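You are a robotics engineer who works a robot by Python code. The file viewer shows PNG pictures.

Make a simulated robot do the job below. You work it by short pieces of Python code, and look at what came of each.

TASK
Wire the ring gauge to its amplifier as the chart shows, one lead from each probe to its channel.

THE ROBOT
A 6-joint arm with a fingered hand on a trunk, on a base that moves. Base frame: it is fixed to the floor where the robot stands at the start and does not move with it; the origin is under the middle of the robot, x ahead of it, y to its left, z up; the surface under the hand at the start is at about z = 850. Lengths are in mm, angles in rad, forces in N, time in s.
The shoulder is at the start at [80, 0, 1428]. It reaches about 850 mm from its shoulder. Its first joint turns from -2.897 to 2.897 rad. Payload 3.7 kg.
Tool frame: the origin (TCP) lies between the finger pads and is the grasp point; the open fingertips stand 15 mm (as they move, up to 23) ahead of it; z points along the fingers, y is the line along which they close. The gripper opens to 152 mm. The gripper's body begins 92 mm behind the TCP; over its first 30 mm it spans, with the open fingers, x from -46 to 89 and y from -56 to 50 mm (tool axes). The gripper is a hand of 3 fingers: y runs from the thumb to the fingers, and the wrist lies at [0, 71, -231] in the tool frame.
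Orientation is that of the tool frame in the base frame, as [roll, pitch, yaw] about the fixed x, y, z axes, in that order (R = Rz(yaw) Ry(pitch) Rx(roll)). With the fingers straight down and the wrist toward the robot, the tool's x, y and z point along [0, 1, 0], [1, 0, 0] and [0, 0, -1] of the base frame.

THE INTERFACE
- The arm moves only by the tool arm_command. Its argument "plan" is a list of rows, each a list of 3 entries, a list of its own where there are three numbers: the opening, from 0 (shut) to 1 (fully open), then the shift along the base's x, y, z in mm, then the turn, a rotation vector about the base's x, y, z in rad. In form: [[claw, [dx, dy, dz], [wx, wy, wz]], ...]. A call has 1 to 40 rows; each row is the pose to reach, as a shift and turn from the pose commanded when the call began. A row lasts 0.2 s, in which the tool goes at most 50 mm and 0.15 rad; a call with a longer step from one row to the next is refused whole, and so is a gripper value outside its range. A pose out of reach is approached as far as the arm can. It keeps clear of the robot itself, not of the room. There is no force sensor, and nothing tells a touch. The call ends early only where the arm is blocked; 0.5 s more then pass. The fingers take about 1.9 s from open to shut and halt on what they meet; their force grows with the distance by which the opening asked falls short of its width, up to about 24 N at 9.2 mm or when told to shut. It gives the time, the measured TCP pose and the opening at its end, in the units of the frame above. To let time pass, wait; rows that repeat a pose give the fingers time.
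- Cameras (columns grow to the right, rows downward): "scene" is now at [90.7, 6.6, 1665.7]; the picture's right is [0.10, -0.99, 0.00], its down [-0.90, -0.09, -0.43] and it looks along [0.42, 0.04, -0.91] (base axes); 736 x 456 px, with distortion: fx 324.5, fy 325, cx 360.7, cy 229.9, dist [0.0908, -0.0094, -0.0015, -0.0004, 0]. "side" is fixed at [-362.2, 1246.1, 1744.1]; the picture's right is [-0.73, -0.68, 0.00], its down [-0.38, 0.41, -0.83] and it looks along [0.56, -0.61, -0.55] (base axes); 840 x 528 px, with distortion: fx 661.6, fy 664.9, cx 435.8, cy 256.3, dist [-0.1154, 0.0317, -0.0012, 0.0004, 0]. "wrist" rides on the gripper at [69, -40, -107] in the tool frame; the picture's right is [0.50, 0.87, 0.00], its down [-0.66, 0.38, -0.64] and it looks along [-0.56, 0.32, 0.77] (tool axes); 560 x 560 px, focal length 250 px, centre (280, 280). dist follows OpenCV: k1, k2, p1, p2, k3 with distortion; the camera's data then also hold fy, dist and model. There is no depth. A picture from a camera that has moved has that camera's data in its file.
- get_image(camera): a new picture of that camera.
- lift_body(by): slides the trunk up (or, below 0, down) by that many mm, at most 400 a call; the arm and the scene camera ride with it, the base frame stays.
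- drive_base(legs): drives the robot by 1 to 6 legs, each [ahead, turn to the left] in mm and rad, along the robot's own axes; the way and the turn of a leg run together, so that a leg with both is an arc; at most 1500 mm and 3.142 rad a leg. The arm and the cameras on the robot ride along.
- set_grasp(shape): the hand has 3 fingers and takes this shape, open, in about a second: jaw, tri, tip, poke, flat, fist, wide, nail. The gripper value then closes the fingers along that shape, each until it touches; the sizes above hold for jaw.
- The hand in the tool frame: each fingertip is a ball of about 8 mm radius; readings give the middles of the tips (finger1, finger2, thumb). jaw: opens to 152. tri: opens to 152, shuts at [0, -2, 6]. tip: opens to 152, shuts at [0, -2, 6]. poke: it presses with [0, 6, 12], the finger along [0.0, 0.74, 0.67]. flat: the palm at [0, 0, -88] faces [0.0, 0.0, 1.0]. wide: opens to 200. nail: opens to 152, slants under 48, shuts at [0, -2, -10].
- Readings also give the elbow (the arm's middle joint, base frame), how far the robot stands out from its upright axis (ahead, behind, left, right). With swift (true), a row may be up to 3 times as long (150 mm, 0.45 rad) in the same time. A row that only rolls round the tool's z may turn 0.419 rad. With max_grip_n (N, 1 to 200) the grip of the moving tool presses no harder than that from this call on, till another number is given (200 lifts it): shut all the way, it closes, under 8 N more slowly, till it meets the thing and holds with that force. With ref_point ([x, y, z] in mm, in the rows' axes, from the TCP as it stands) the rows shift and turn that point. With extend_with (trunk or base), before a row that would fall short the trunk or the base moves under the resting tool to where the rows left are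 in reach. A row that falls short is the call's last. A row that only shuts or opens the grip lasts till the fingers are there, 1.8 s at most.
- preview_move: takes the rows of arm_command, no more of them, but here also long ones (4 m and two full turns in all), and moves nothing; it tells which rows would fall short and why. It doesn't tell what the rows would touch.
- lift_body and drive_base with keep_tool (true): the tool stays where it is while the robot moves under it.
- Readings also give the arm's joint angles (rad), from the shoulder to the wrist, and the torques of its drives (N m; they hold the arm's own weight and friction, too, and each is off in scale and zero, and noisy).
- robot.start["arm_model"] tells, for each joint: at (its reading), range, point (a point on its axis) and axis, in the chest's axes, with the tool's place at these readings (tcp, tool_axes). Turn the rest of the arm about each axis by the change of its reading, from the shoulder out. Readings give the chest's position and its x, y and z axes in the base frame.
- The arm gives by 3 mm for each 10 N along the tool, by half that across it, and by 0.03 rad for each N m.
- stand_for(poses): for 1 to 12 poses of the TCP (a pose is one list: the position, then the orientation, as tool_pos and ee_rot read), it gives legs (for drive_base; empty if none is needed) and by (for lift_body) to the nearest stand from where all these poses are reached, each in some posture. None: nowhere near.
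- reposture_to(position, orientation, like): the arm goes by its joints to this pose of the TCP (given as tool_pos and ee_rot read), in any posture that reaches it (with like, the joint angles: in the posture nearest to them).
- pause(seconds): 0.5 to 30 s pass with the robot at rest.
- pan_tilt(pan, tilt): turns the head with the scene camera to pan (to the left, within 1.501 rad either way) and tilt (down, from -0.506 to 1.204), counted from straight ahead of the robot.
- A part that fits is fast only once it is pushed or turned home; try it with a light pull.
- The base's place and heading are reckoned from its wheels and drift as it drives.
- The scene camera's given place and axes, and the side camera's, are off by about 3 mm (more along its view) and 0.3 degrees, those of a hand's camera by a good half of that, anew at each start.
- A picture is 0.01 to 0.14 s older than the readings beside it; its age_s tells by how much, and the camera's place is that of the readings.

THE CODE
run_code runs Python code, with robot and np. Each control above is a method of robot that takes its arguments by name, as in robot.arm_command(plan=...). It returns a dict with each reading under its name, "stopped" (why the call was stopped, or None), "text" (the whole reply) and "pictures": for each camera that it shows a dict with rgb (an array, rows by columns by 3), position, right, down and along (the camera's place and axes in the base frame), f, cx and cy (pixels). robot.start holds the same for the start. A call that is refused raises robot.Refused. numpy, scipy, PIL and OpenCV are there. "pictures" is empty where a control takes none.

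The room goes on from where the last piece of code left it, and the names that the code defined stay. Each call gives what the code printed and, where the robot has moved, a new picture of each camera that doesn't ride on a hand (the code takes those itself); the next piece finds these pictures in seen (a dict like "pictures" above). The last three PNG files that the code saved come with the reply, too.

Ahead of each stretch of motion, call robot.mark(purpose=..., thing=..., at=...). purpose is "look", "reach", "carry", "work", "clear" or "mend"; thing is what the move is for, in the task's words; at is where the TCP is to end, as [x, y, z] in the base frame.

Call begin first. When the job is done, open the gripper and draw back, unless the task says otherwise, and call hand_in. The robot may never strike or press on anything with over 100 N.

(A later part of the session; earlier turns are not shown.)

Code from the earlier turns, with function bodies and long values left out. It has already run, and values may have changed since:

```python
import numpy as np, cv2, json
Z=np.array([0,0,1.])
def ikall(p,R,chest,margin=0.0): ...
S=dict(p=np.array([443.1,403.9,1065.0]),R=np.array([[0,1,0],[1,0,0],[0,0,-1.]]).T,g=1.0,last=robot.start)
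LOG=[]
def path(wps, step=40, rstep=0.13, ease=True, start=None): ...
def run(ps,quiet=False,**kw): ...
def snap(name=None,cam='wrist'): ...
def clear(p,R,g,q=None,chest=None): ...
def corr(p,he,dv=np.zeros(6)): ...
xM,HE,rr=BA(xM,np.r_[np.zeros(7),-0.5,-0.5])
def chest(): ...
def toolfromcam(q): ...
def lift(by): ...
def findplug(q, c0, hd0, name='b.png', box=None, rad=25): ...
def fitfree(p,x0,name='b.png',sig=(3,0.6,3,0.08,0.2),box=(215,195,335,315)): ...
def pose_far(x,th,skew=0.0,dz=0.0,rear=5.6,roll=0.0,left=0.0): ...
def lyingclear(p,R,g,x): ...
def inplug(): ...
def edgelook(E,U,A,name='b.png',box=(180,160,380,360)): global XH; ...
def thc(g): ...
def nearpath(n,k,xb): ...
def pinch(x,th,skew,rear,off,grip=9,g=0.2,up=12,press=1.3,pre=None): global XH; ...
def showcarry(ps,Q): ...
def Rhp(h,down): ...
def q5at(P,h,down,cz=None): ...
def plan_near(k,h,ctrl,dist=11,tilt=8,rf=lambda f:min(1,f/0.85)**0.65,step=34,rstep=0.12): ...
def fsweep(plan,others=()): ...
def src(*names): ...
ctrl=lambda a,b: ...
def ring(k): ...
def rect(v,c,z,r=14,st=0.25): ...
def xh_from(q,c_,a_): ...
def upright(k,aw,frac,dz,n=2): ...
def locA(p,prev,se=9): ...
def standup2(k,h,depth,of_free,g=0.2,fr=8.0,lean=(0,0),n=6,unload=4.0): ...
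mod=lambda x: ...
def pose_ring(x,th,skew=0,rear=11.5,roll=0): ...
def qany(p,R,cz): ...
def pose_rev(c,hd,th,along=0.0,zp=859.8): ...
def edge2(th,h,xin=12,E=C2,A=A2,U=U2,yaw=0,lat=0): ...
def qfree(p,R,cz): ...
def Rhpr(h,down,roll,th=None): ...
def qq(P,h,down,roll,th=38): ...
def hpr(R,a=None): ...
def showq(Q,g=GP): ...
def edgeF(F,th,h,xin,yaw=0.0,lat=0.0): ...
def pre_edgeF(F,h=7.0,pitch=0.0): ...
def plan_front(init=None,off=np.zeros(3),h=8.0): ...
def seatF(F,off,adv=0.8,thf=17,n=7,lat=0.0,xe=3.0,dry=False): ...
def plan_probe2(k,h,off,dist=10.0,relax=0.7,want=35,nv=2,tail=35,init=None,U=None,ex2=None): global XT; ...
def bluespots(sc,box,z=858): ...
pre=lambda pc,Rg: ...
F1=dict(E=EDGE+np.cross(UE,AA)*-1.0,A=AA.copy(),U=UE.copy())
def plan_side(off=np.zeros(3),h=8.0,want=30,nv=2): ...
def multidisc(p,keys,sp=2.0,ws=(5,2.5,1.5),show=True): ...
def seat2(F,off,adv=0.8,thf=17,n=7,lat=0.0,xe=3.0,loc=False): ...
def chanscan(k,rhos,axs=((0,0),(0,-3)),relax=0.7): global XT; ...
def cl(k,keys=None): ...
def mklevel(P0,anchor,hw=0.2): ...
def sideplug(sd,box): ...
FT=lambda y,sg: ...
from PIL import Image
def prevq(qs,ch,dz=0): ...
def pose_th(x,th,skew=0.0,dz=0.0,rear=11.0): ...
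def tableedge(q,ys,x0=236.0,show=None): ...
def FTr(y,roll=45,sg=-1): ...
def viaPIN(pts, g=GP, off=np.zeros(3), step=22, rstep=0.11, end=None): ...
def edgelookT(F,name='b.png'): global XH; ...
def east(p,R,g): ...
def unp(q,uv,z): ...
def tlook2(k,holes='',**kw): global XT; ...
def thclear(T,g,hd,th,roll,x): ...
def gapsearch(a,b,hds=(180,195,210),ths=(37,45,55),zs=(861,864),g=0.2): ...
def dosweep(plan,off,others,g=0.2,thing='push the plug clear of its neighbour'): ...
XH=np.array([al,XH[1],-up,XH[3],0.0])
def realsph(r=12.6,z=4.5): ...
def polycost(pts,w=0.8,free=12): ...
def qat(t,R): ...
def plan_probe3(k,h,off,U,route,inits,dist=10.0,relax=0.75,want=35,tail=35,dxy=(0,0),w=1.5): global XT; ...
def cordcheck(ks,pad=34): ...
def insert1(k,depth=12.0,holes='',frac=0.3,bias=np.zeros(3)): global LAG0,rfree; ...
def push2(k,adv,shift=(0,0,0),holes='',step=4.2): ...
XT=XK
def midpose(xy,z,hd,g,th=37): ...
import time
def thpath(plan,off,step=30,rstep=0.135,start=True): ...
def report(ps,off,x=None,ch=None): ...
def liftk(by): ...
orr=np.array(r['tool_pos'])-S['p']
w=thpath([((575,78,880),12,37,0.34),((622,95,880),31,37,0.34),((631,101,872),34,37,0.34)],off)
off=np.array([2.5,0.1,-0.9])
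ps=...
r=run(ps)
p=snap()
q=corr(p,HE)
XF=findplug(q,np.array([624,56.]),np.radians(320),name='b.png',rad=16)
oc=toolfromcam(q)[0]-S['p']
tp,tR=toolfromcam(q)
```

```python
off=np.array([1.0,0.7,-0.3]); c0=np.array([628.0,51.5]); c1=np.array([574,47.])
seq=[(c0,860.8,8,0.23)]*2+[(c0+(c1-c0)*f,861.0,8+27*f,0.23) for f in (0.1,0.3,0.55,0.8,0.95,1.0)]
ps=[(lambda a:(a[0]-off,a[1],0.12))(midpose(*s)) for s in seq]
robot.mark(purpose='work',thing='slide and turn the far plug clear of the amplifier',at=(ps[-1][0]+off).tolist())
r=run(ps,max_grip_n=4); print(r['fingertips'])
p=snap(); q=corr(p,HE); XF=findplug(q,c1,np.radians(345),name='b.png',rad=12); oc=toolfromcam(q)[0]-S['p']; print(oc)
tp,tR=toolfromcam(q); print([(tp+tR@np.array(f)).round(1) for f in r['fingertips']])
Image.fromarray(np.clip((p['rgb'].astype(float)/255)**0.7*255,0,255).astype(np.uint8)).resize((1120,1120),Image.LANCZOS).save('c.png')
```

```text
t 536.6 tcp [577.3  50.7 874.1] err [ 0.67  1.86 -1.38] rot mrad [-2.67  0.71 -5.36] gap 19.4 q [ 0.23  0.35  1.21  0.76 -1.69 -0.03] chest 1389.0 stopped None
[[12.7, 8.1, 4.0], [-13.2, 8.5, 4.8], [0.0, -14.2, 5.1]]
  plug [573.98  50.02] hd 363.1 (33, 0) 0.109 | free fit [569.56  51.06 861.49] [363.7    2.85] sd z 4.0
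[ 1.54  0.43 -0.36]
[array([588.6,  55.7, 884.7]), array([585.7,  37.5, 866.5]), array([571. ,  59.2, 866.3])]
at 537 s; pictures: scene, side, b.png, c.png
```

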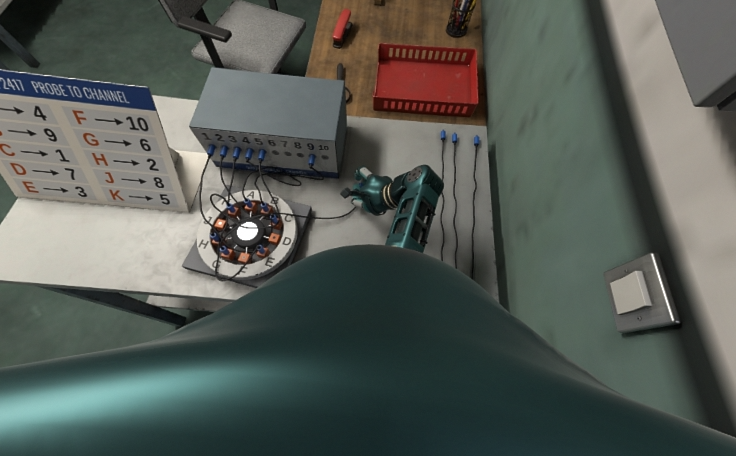

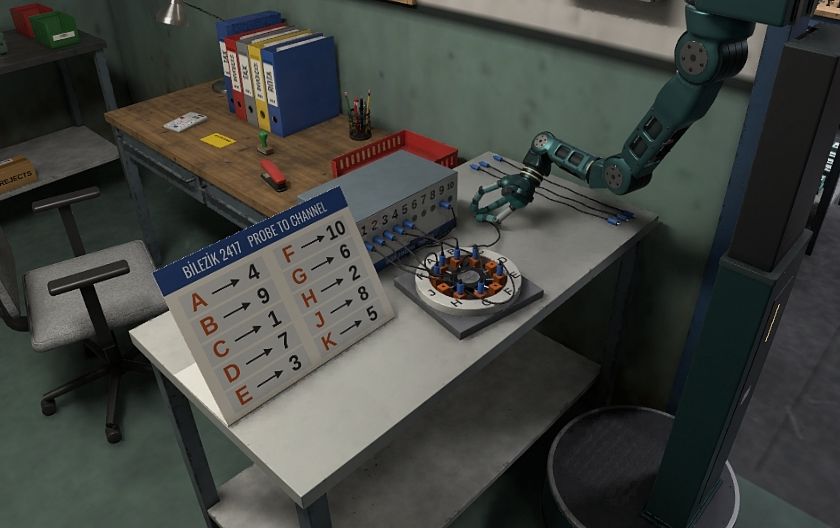

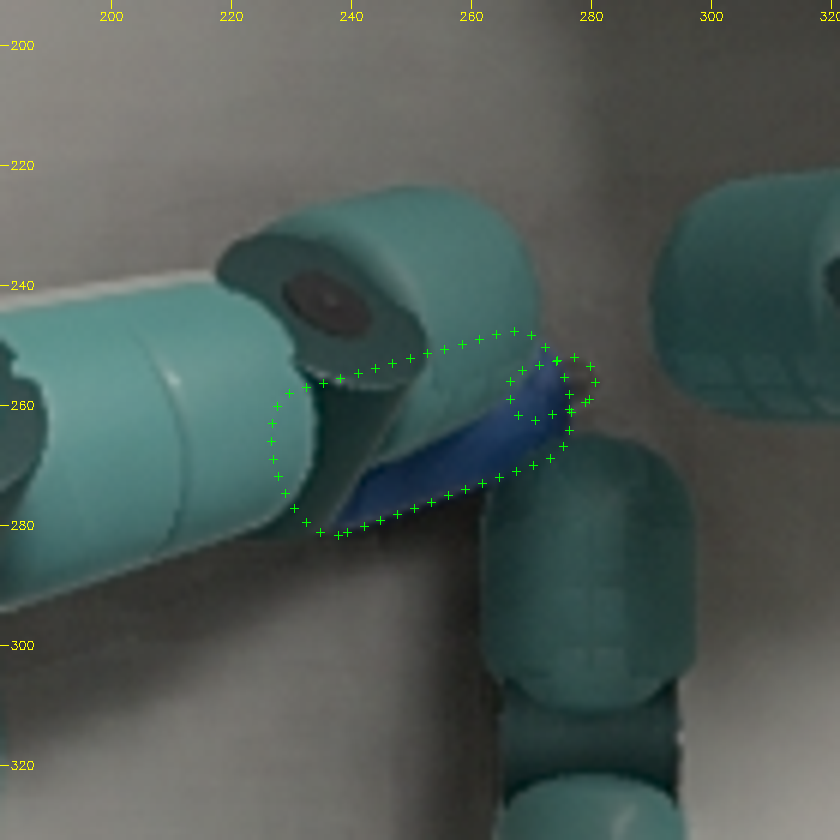

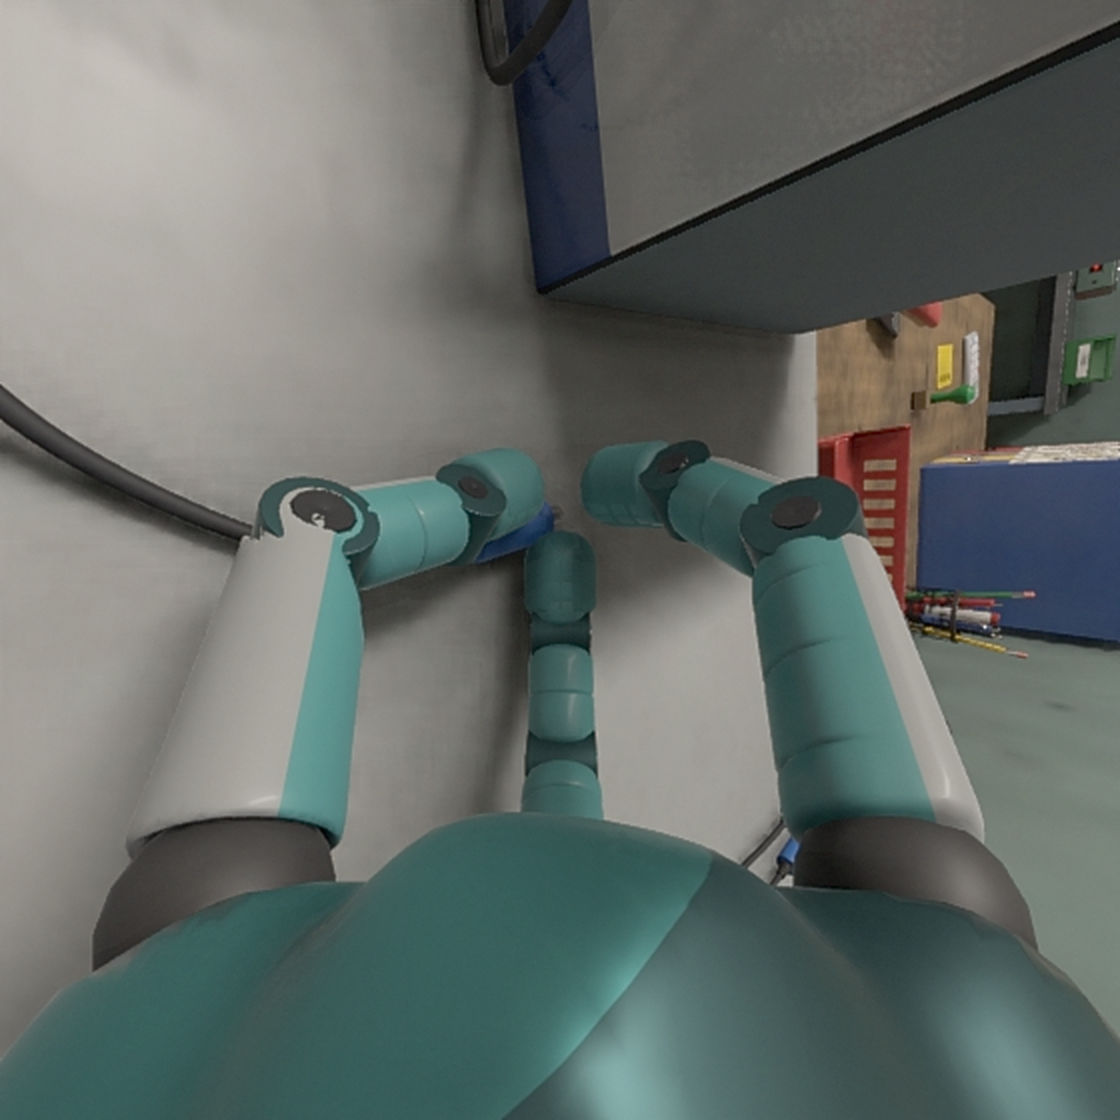

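```python
off=np.array([1.3,0.6,-0.6]); XF=np.r_[574.0,50.0,np.radians(2)]
pg,Rg=pose_far(XF,37,0,3.3,10.5)
ps=path([(pg-off,Rg,0.19)],step=10,rstep=0.125,ease=False); ps=[(a,b,0.19) for a,b,_ in ps]; report(ps,off,XF)
robot.mark(purpose='reach',thing='far plug of the lead from probe G',at=pg.tolist())
r=run(ps); time.sleep(0.6)
p=snap(); q=corr(p,HE); XF=findplug(q,XF[:2],XF[2],name='b.png',rad=10); oc=toolfromcam(q)[0]-S['p']; print(oc)
p=snap(); q=corr(p,HE); XF=findplug(q,XF[:2],XF[2],name='b.png',rad=6)
```

```text
[564.  67. 862.] 28 0.19 {'table': 0.9} 1.6 [ 1.31  0.77 -1.63  0.09]
[565.  68. 861.] 22 0.19 {'table': 0.6} 2.9 [ 1.39  0.77 -1.55  0.21]
[566.  70. 861.] 15 0.19 {'table': 0.4} 4.1 [ 1.46  0.75 -1.46  0.33]
[567.  71. 861.] 9 0.19 {'table': 0.2} 5.0 [ 1.51  0.72 -1.36  0.46]
[569.  71. 861.] 2 0.19 {'table': -0.1} 5.6 [ 1.56  0.67 -1.26  0.6 ]
t 538.5 tcp [572.6  50.7 872.4] err [ 0.83  1.33 -1.9 ] rot mrad [-1.   -2.82  0.83] gap 28.5 q [ 0.05  0.1   1.55  0.67 -1.25  0.59] chest 1389.0 stopped None
  plug [575.89  48.74] hd -24.5 (72, 12) 0.123 | free fit [575.8   48.85 857.25] [-24.88  -1.38] sd z 0.7
[ 1.78  0.52 -2.11]
  plug [575.88  48.75] hd -24.4 (71, 12) 0.113 | free fit [575.9   48.75 857.07] [-24.72  -1.25] sd z 0.7
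at 539 s; pictures: scene, side, b.png
```

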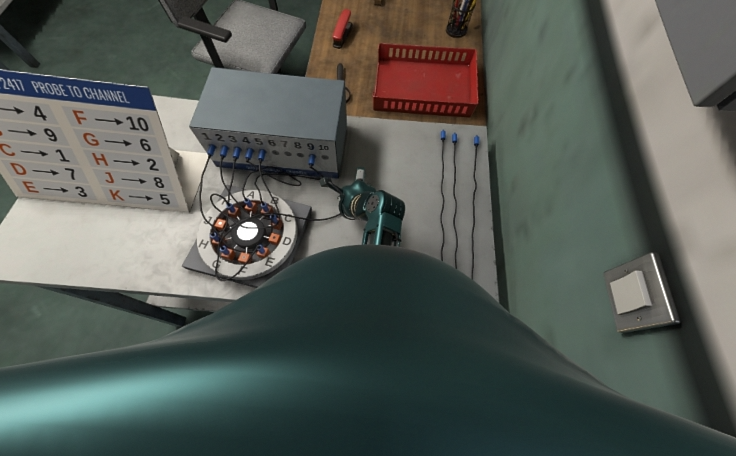

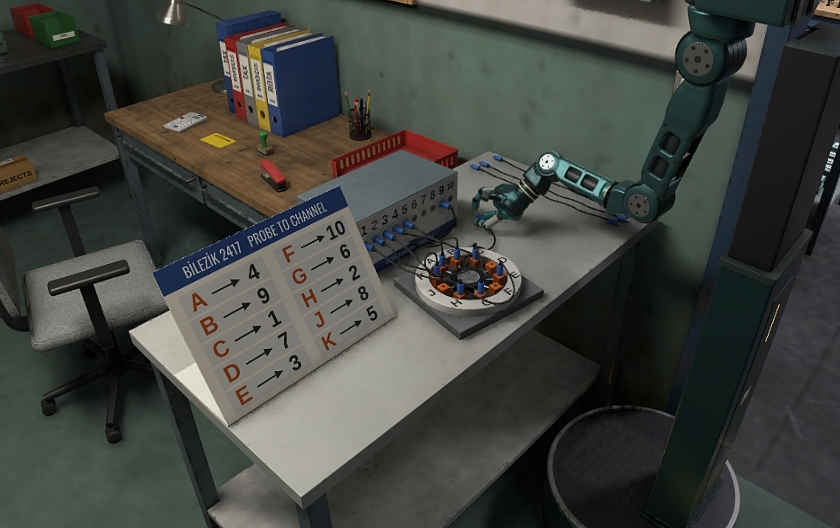

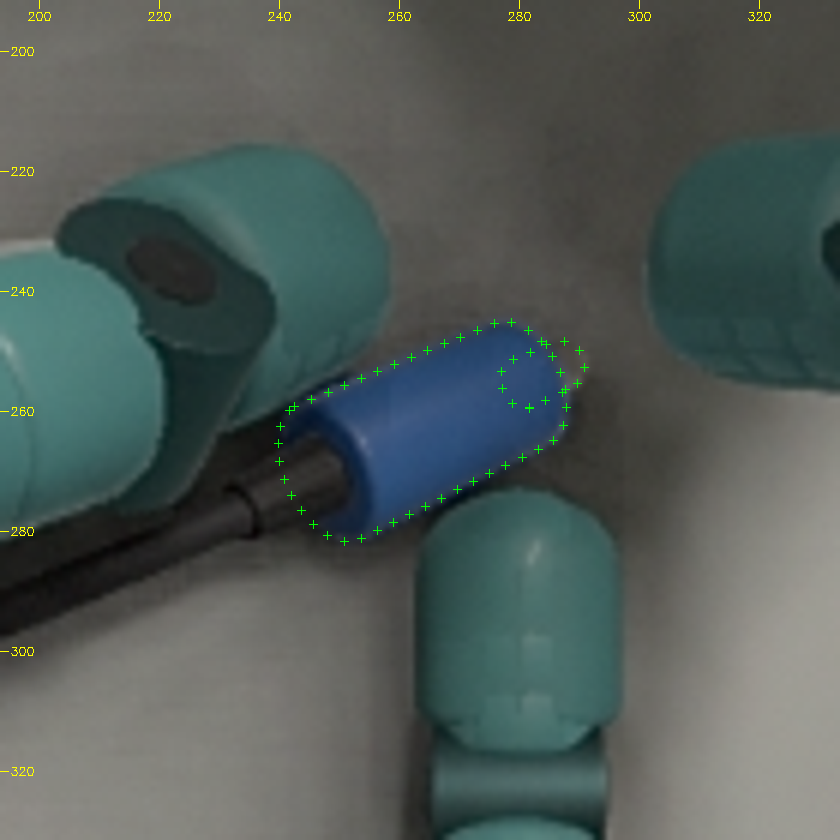

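```python
off=np.array([1.7,0.55,-1.6]); print({k:round(float(v),1) for k,v in clear(*pose_far(XF,37,3,0,9.3),0.19).items() if v<40})
def pre(pc,Rg):
    ps=path([(pc+Z*2.2,Rg,0.19)],step=10,rstep=0.125,ease=False); return ps
pinch(XF,37,3,9.3,off,grip=8,g=0.19,up=12,press=2.4,pre=pre)
```

```text
{'table': -3.4, 'amp': 33.4, 'plugs': 30.3}
t 541.5 tcp [574.7  50.8 879.9] err [ 2.42  1.64 -1.7 ] rot mrad [-2.99  3.91 -3.13] gap 17.7 q [-0.17  0.07  1.61  0.32 -0.98  1.22] chest 1389.0 stopped None
[[4.0, 2.2, 1.5], [-11.6, 6.6, 4.8], [0.1, -14.1, 5.4]]
  plug [ 7.46  0.14 -3.23] [-1.37  0.54] (33, 19) 0.104 | at tip plane: t -13.7 s 0.4 from rear 3.2 tilt to z 37.6
  along, up [7.4 3.3]
at 542 s; pictures: scene, side, c.png, b.png
```

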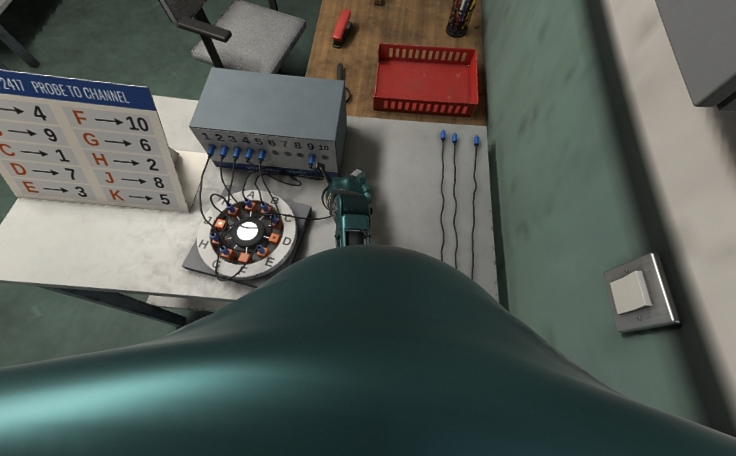

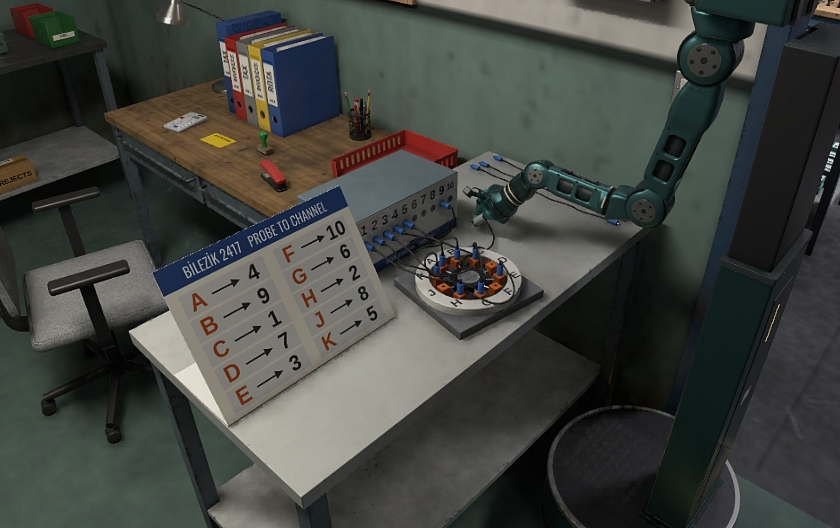

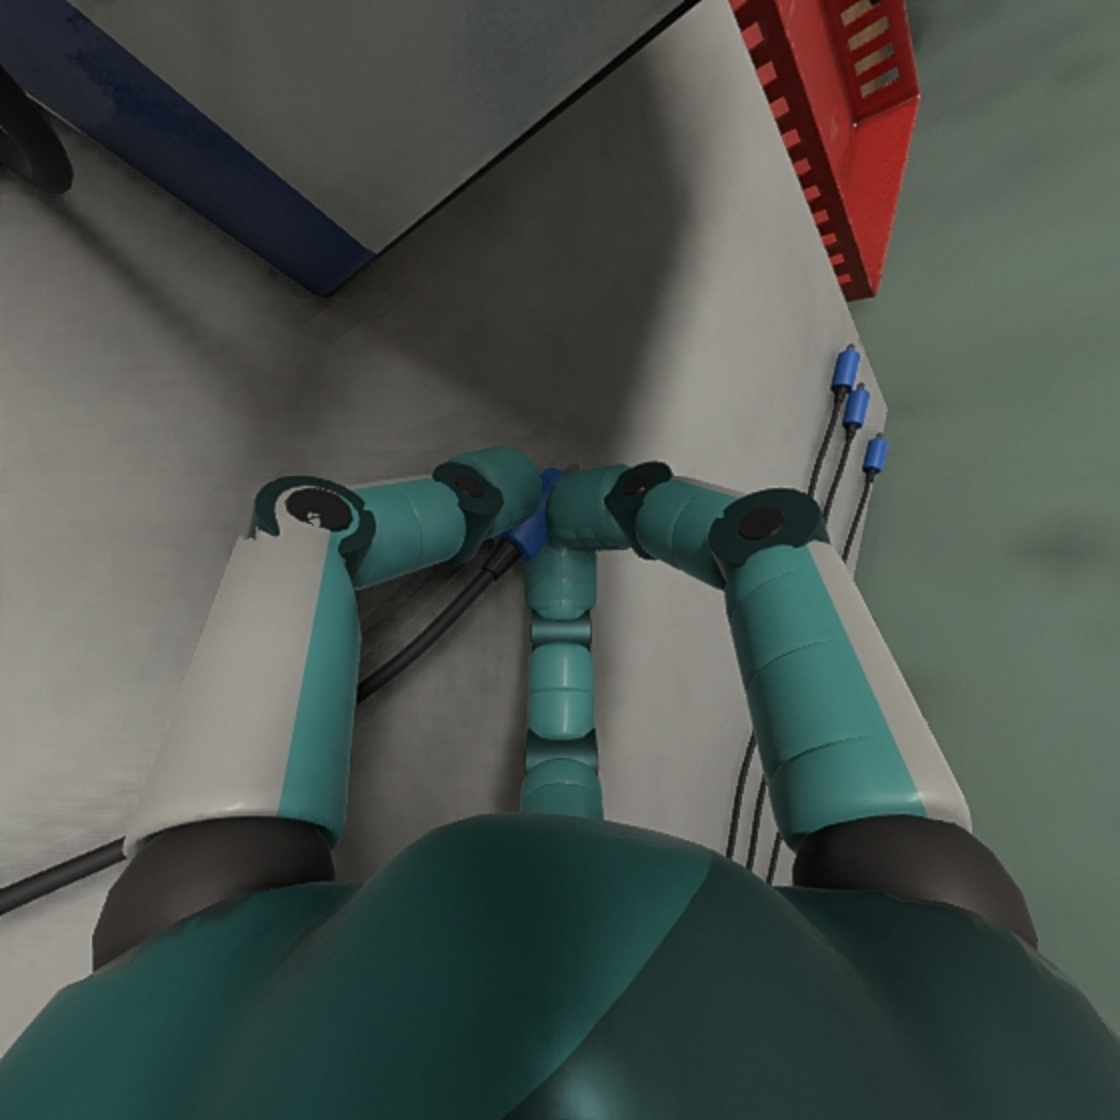

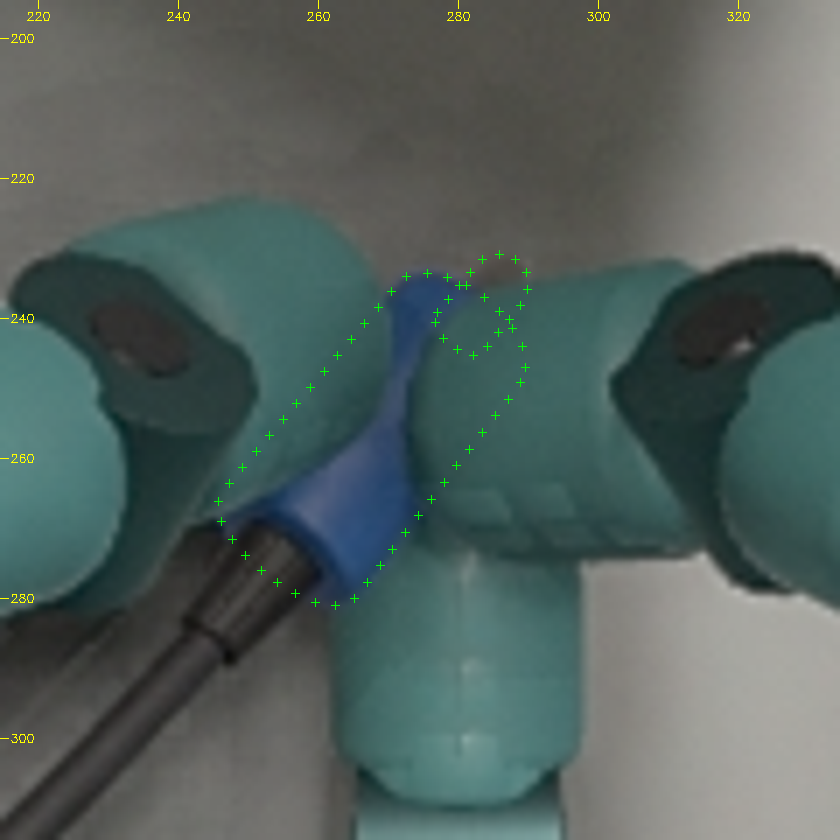

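```python
prev=False
for i,r_ in enumerate(LOG):
    if 'fingertips' not in r_: continue
    f=np.array(r_['fingertips']); rr=np.hypot(f[:,0],f[:,1]); flag=rr[0]<8.5 and rr[1]>11.5 and rr[2]>11.5
    if flag or prev: print(i,r_['clock'],np.round(r_['tool_pos']),rr.round(1),f[:,2],r_['finger_gap'],'*' if flag else '')
    prev=flag
```

```text
6 9.5 [305.  98. 872.] [ 6.3 14.1 15.2] [6.2 6.9 7.7] 6.7 *
7 10.5 [304.  99. 890.] [ 2.9 11.6 10.6] [5.3 8.2 7.9] 0.0 
12 14.8 [300.  97. 869.] [ 6.3 12.7 15.7] [0.7 3.8 5.2] 17.3 *
13 16.2 [300.  96. 886.] [ 1.6 10.  11.3] [-0.9  4.   3.3] 13.8 
24 31.7 [447. 277. 916.] [ 2.9 12.9 13.2] [-0.5  3.3  4.1] 15.0 *
25 32.7 [449. 277. 918.] [ 7.2 16.7 16.9] [1.4 3.9 4.5] 22.4 *
26 33.7 [451. 278. 919.] [18.  20.2 19.5] [4.2 5.3 6.3] 26.1 
63 92.4 [761.  11. 987.] [ 8.5 13.5 16. ] [1.6 4.8 5.7] 18.0 *
64 96.3 [ 607.  102. 1020.] [ 8.6 13.5 15.4] [1.7 4.1 5.7] 18.0 
148 254.2 [355. 254. 914.] [ 4.8 14.  12.9] [0.7 4.2 5.4] 15.7 *
149 256.1 [344. 266. 923.] [22.5 23.3 23. ] [5.3 5.8 5.5] 30.1 
175 323.5 [423. 240. 918.] [ 6.5 14.5 15.2] [3.2 5.8 4.7] 15.4 *
176 324.2 [424. 240. 917.] [ 1.8 13.1 14.1] [0.3 5.6 4.1] 13.3 *
177 325.8 [431. 255. 924.] [23.4 22.7 23.8] [6.3 6.4 5.6] 29.3 
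184 339.3 [304. -68. 882.] [ 5.9 13.7 14.3] [1.1 4.3 5.6] 17.4 *
185 341.8 [306.  93. 949.] [ 3.8 13.  14.3] [0.5 4.9 5.6] 14.3 *
186 345.8 [378. 233. 993.] [ 9.8 12.2 11.3] [5.  4.8 5.3] 9.3 
190 356.6 [448. 307. 972.] [ 6.9 14.4 15. ] [2.3 5.1 6.1] 14.6 *
191 358.0 [459. 313. 923.] [ 9.5 15.4 15. ] [4.5 4.1 6.1] 13.9 
192 359.4 [457. 314. 915.] [ 7.3 13.2 15. ] [1.3 4.9 5.9] 14.6 *
193 360.4 [457. 312. 915.] [ 3.2 13.2 14. ] [-0.4  4.9  5.9] 13.6 *
194 362.5 [469. 323. 925.] [24.1 23.8 23.8] [5.9 6.4 6. ] 30.5 
216 413.4 [561. 338. 948.] [ 6.5 12.  15.6] [2.  3.8 6.1] 15.1 *
217 414.1 [568. 338. 952.] [ 6.5 12.  15.6] [2.  3.8 6.1] 15.1 *
218 415.2 [575. 341. 952.] [ 6.5 12.  15.6] [2.  3.8 6.1] 15.2 *
219 416.0 [578. 340. 952.] [ 6.1 11.8 15.6] [1.  2.6 6.1] 15.3 *
220 416.7 [583. 341. 953.] [ 6.1 11.8 15.6] [1.  2.6 6.1] 15.4 *
221 418.1 [582. 339. 952.] [ 6.5 12.3 17. ] [2.3 4.1 6.1] 15.1 *
222 419.2 [555. 341. 961.] [21.  22.3 21.3] [5.9 5.7 6.2] 25.5 
280 541.5 [575.  51. 880.] [ 4.6 13.3 14.1] [1.5 4.8 5.4] 17.7 *
at 542 s; pictures: none, as the robot has not moved
```

```python
pe,Re=pre_edgeF(F1,8,2)
robot.mark(purpose='carry',thing='far plug of the lead from G, to the amplifier edge for a firmer grip',at=pe.tolist())
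r=lift(60); p=snap(); XH=fitfree(p,XH,sig=(2,0.5,1.5,0.1,0.2)); print(r['fingertips'],np.round(inplug(),1))
off=0.5*(toolfromcam(corr(p,HE))[0]+np.array(r['tool_pos']))-S['p']; print(off); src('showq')
ps=plan_side(off=np.array([1.8,0.8,-1.0]))
```

```text
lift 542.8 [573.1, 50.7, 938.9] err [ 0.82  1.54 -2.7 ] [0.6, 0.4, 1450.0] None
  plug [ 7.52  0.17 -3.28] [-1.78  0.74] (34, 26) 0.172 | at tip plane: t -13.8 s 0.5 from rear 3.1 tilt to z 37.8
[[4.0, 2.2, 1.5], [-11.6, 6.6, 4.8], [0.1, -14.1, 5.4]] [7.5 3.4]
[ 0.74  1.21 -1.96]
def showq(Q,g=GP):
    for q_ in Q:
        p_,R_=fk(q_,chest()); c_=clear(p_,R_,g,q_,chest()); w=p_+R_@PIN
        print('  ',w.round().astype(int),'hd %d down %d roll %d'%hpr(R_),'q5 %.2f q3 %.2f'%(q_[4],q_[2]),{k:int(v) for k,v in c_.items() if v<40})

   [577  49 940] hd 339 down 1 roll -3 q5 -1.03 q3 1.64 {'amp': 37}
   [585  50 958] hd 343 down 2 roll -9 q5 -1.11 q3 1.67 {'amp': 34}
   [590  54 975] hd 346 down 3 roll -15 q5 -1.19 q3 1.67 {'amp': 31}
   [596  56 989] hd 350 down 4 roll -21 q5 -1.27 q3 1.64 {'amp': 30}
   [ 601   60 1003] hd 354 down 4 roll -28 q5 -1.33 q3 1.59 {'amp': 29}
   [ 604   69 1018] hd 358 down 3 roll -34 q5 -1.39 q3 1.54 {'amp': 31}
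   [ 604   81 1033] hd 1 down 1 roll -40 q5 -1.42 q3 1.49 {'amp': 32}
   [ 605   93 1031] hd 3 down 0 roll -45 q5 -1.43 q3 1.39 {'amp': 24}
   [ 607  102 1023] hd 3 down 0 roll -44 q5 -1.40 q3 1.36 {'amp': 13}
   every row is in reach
at 543 s; pictures: scene, side, b.png
```

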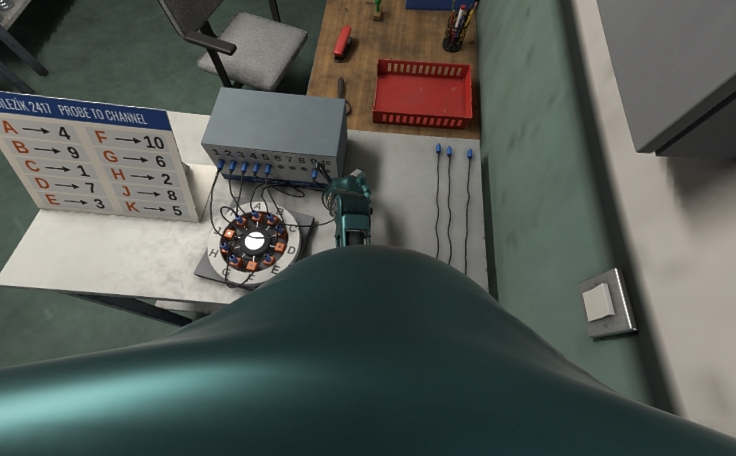

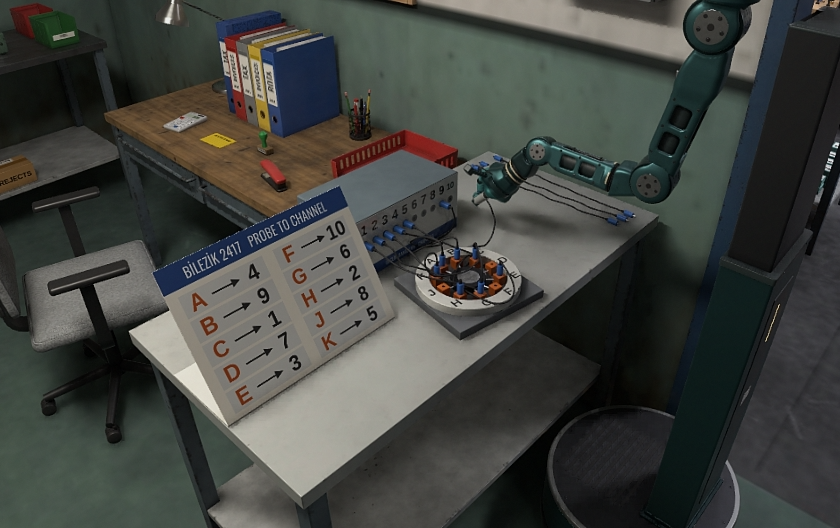

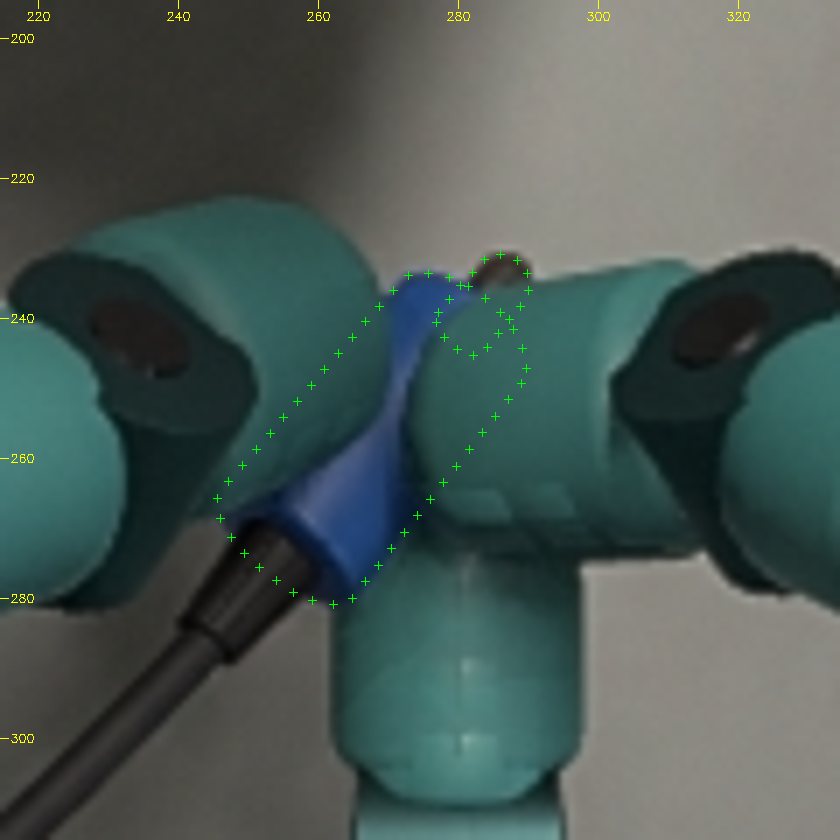

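```python
r=run(ps); oc=edgelook(F1['E'],F1['U'],F1['A'])
```

```text
t 545.7 tcp [ 609.1   95.6 1029.5] err [ 0.01  1.28 -0.72] rot mrad [-6.61  2.94  3.  ] gap 17.4 q [ 0.19  0.26  1.36  1.44 -1.4   0.64] chest 1449.9 stopped None
  plug [ 7.62  0.23 -3.68] [0.89 3.49] (25, 31) 0.073 | at tip plane: t -14.9 s 0.1 from rear 2.2 tilt to z 40.5
[[4.0, 2.2, 1.5], [-11.9, 6.9, 4.3], [0.1, -14.1, 5.4]] [7.4 4.1]
plug centre rel edge: along 14.3 up 12.4 lat 0.1 axis up 0.4 lat 2.7 tcp-cmd [-0.41  1.79 -2.39] reading-cmd [ 0.01  1.28 -0.72]
at 546 s; pictures: scene, side, b.png, a.png
```

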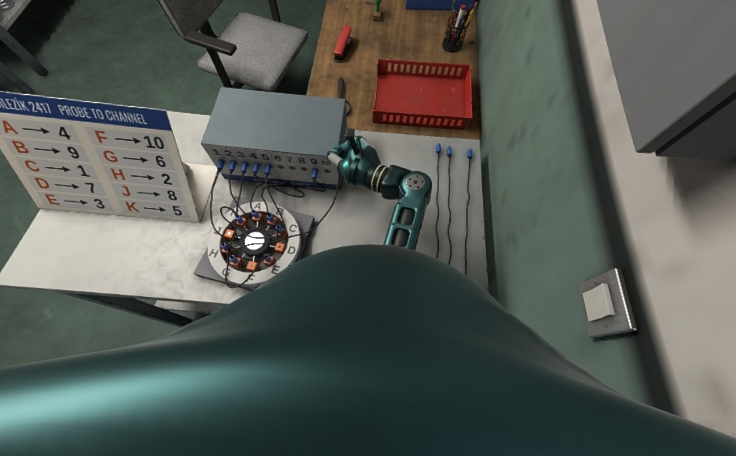

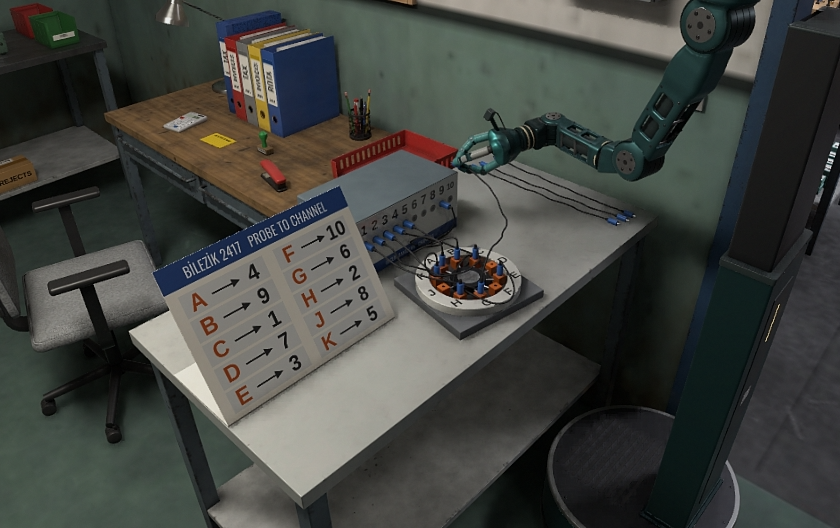

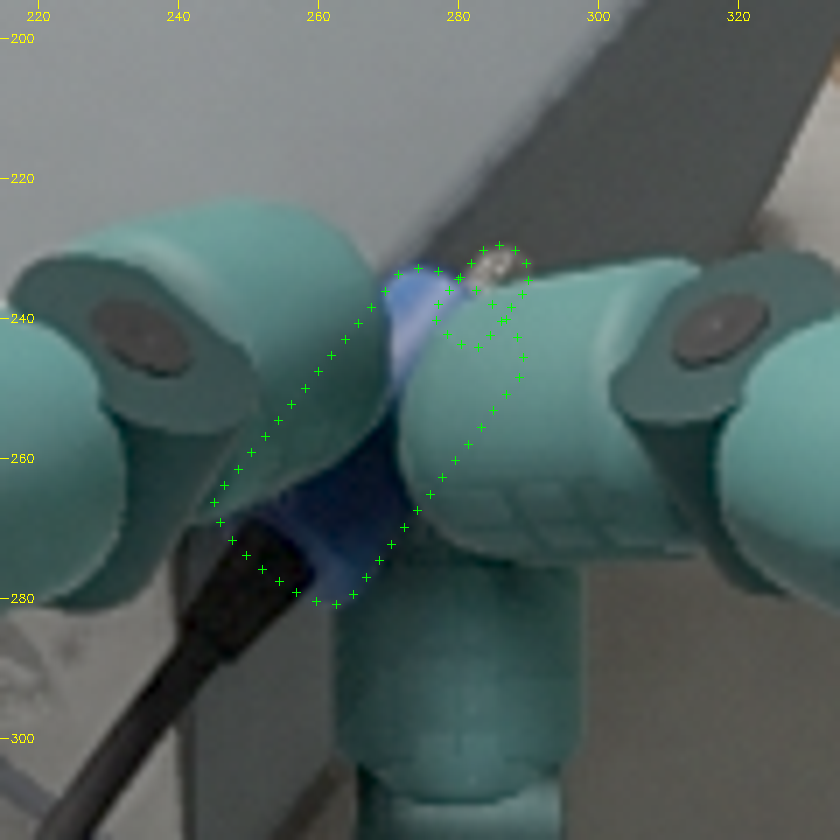

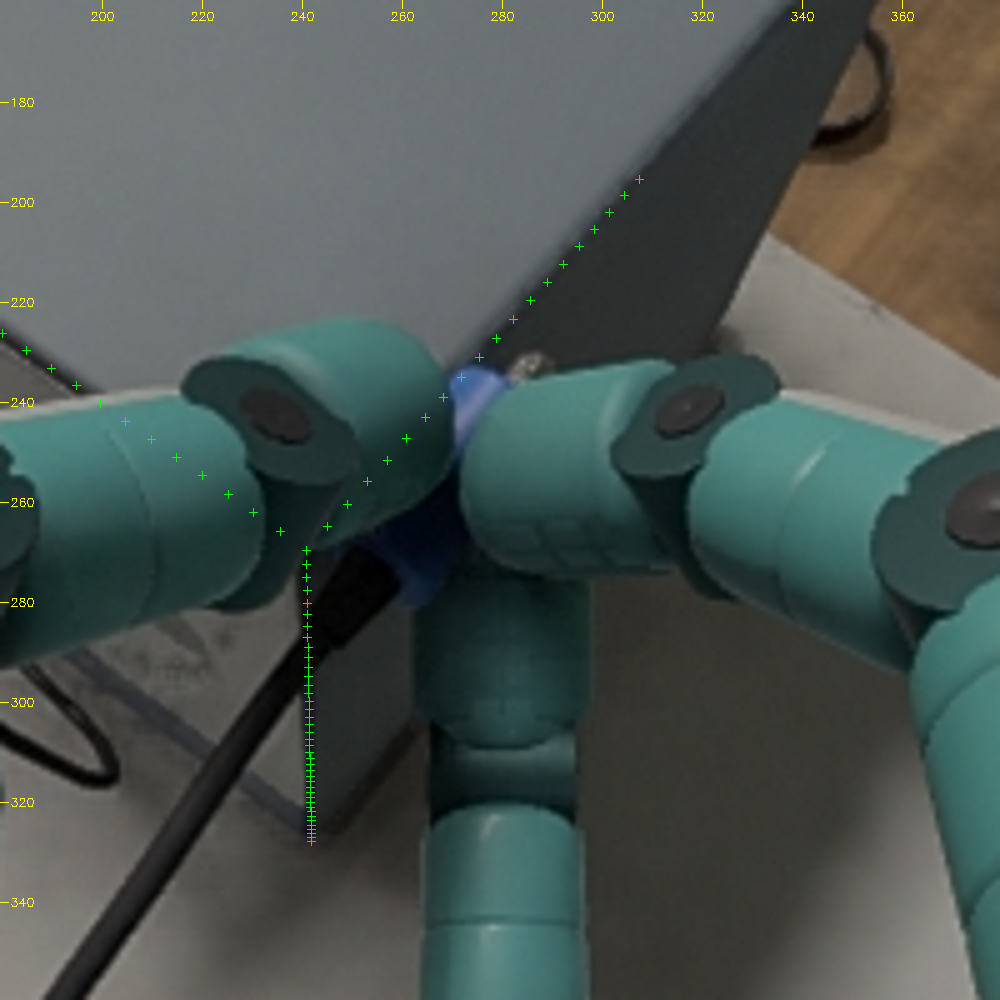

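```python
off=np.array([-0.2,1.5,-1.5]); o=seat2(F1,off,adv=1.3,thf=16,n=8)
```

```text
t 546.5 tcp [ 610.6  101.4 1025.2] err [0.16 2.23 0.18] rot mrad [-5.99  4.23  0.34] gap 17.4 q [ 0.16  0.23  1.39  1.43 -1.3   0.66] chest 1450.0 stopped None
  off [-0.2  1.5 -1.5] -> [-0.33  2.09 -0.64] use [-0.2   2.01 -0.85]
t 548.2 tcp [ 609.5  108.9 1016.2] err [1.93 1.72 0.29] rot mrad [-3.55 -2.1  -0.12] gap 17.3 q [ 0.01  0.08  1.35  1.71 -0.88  0.15] chest 1450.2 stopped None
[[12.0, 7.5, 5.4], [-12.0, 7.4, 4.7], [-0.2, -15.4, 5.2]]
  tripod centre [ 0.54 -1.92] (tips [ 0.03 -0.86] ) from rear 8.7 tilt to f1 14.9 side 8.3 tip [ 8.39 -1.81 30.41] [57, 30, 25] mad 0.18 score 93 rim res -0.01
  tripod centre [ 0.38 -1.55] (tips [ 0.03 -0.86] ) from rear 8.4 tilt to f1 14.9 side 8.6 tip [ 8.39 -1.59 30.71] [52, 33, 24] mad 0.18 score 91 rim res 0.01
  plug [17.8  7.6  1.5] tips [[17.6, 21.6, -1.2], [11.0, 1.8, -13.2], [11.3, 0.4, 12.5]] tcp-cmd [ 0.35  0.94 -0.8 ] [[12.0, 7.5, 5.4], [-12.0, 7.4, 4.7], [-0.2, -15.4, 5.2]]
at 549 s; pictures: scene, side, b.png
```

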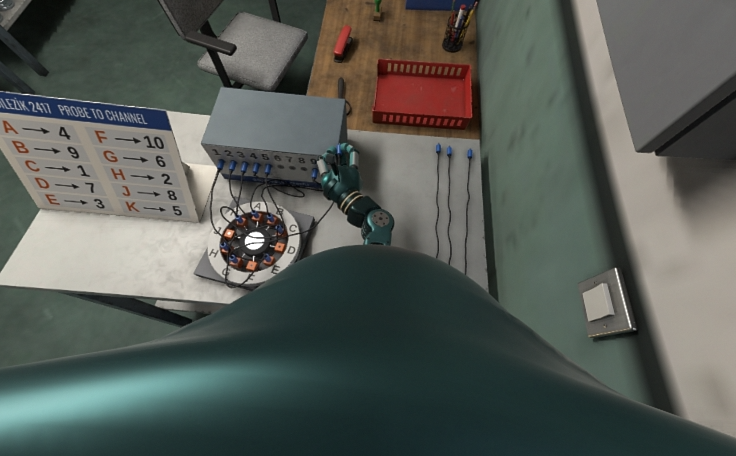

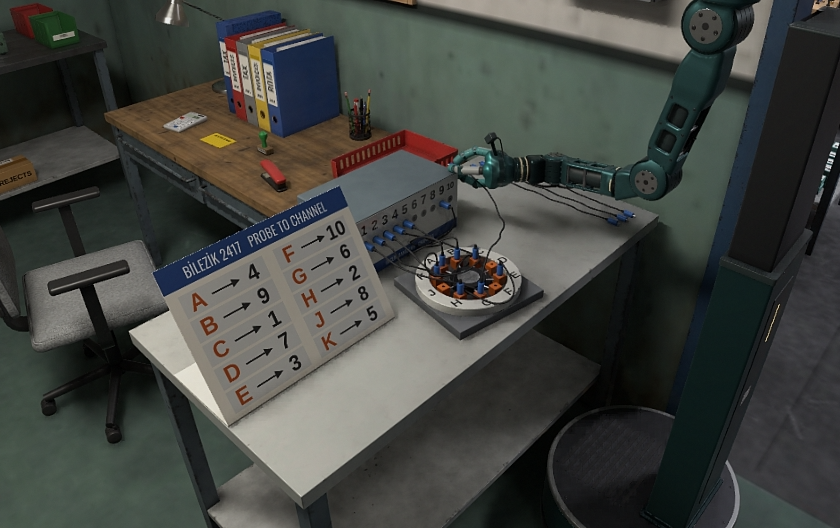

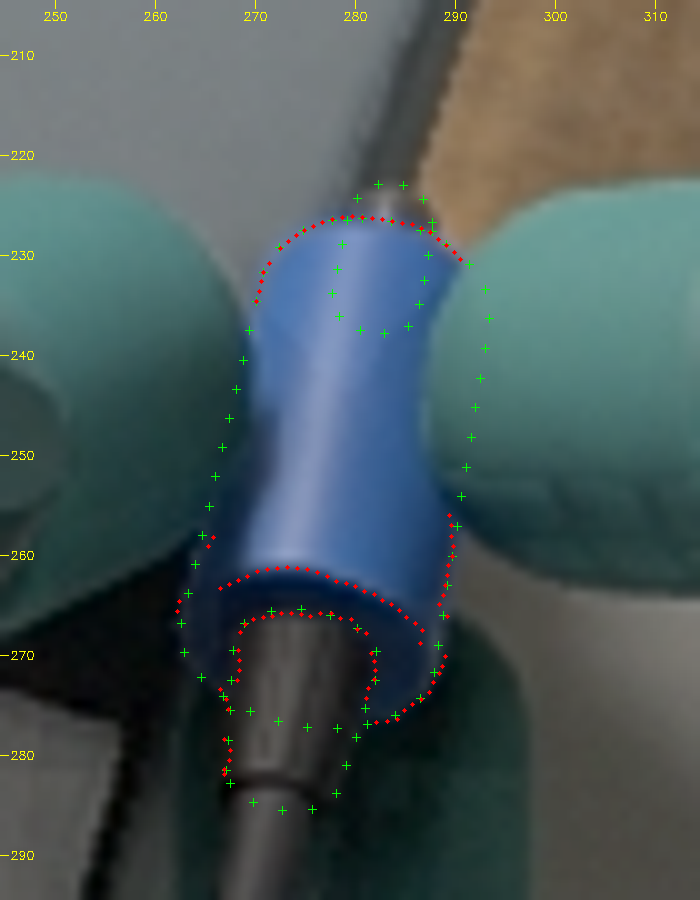

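```python
S['p']=S['p']+np.array([1.0,1.3,-0.2]); XT0=XT.copy()
chanscan(6,(-40,-30,-20,-10,0),((0,0),(0,4)),relax=0.75)
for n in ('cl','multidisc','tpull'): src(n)
```

```text
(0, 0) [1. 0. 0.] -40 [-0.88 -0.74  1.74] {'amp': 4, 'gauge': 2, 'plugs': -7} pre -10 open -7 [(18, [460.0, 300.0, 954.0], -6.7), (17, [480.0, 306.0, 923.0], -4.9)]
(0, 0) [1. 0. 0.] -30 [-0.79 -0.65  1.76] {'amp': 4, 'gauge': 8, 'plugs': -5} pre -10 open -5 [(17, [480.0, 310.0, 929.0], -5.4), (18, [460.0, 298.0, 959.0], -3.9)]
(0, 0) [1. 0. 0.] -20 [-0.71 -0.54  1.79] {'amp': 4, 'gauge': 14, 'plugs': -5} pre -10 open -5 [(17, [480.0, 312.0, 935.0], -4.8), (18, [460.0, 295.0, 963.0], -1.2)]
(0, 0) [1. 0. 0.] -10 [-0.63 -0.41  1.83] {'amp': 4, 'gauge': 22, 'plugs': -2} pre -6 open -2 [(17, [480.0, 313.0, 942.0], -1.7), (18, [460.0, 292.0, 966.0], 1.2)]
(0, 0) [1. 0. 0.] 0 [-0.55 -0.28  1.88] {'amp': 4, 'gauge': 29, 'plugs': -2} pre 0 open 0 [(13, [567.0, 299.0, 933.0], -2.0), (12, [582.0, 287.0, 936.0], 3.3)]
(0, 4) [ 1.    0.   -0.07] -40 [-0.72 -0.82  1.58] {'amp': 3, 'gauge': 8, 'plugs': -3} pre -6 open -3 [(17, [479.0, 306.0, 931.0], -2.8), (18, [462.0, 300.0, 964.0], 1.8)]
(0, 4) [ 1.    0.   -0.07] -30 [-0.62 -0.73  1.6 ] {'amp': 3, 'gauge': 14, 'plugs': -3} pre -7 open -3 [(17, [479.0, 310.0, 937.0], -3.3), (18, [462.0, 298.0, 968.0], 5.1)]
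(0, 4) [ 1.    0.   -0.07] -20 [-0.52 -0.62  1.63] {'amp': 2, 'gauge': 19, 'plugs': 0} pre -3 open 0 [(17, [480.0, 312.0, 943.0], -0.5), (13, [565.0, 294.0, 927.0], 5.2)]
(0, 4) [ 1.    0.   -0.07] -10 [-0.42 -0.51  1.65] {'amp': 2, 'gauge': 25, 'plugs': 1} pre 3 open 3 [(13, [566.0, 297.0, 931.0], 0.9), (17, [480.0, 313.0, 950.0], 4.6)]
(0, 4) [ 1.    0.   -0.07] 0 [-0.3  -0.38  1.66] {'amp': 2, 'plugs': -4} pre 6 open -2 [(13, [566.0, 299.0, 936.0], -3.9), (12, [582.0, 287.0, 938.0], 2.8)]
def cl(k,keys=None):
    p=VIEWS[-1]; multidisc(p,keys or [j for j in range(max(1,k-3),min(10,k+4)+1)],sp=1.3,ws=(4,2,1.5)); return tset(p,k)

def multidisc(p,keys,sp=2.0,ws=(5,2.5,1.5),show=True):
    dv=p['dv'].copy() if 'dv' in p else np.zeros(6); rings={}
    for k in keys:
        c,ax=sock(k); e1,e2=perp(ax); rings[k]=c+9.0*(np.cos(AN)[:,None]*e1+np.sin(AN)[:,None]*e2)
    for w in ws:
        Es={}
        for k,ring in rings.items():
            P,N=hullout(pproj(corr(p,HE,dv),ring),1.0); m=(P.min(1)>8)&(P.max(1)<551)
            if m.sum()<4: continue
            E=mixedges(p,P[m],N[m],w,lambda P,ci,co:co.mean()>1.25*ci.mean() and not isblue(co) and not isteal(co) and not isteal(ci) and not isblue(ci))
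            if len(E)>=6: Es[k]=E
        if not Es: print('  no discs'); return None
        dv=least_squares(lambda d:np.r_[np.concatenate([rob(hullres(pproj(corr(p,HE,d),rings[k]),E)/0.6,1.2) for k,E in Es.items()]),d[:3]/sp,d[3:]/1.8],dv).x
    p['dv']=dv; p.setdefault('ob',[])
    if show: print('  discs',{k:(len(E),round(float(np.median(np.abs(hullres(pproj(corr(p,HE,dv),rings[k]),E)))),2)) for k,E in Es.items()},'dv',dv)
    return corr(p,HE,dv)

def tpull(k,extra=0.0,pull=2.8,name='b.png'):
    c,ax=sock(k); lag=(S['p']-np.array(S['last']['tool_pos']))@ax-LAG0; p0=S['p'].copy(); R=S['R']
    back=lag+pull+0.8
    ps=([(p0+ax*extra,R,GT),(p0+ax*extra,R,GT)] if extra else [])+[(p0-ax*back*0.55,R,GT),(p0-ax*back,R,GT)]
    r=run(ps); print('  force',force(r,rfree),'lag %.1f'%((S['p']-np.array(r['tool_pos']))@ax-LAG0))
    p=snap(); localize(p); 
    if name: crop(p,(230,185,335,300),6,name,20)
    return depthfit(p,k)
at 549 s; pictures: none, as the robot has not moved
```

```python
chanscan(6,(-18,-13,-8),((0,5.5),(3,5.5),(-3,5.5)),relax=0.75)
```

```text
(0, 5.5) [ 1.   0.  -0.1] -18 [-0.45 -0.64  1.59] {'amp': 2, 'gauge': 21, 'plugs': 3} pre 1 open 3 [(17, [480.0, 312.0, 948.0], 2.8), (13, [565.0, 295.0, 929.0], 4.0)]
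(0, 5.5) [ 1.   0.  -0.1] -13 [-0.4  -0.58  1.6 ] {'amp': 2, 'gauge': 24, 'plugs': 2} pre 4 open 4 [(13, [565.0, 296.0, 931.0], 1.7), (17, [480.0, 313.0, 951.0], 5.6)]
(0, 5.5) [ 1.   0.  -0.1] -8 [-0.34 -0.52  1.61] {'amp': 2, 'gauge': 28, 'plugs': -1} pre 7 open 1 [(13, [565.0, 297.0, 933.0], -0.8), (12, [581.0, 285.0, 936.0], 4.4)]
(3, 5.5) [ 0.99  0.05 -0.1 ] -18 [-0.36 -0.62  1.46] {'amp': 2, 'gauge': 20, 'plugs': 5} pre 5 open 5 [(17, [478.0, 306.0, 948.0], 5.0), (13, [564.0, 293.0, 929.0], 5.3)]
(3, 5.5) [ 0.99  0.05 -0.1 ] -13 [-0.29 -0.57  1.46] {'amp': 2, 'gauge': 23, 'plugs': 3} pre 8 open 5 [(13, [564.0, 294.0, 931.0], 2.8), (12, [581.0, 284.0, 935.0], 6.5)]
(3, 5.5) [ 0.99  0.05 -0.1 ] -8 [-0.21 -0.51  1.45] {'amp': 2, 'gauge': 27, 'plugs': 0} pre 9 open 2 [(13, [564.0, 296.0, 933.0], 0.4), (12, [581.0, 284.0, 936.0], 5.3)]
(-3, 5.5) [ 0.99 -0.05 -0.1 ] -18 [-0.53 -0.66  1.71] {'amp': 2, 'gauge': 23, 'plugs': 2} pre 0 open 2 [(17, [482.0, 318.0, 948.0], 2.3), (13, [566.0, 296.0, 929.0], 2.5)]
(-3, 5.5) [ 0.99 -0.05 -0.1 ] -13 [-0.49 -0.6   1.73] {'amp': 2, 'gauge': 26, 'plugs': 0} pre 3 open 3 [(13, [566.0, 298.0, 931.0], 0.5), (12, [582.0, 285.0, 935.0], 4.8)]
(-3, 5.5) [ 0.99 -0.05 -0.1 ] -8 [-0.46 -0.54  1.76] {'amp': 2, 'gauge': 29, 'plugs': -2} pre 5 open 1 [(13, [567.0, 299.0, 933.0], -1.7), (12, [582.0, 286.0, 936.0], 3.6)]
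at 549 s; pictures: none, as the robot has not moved
```

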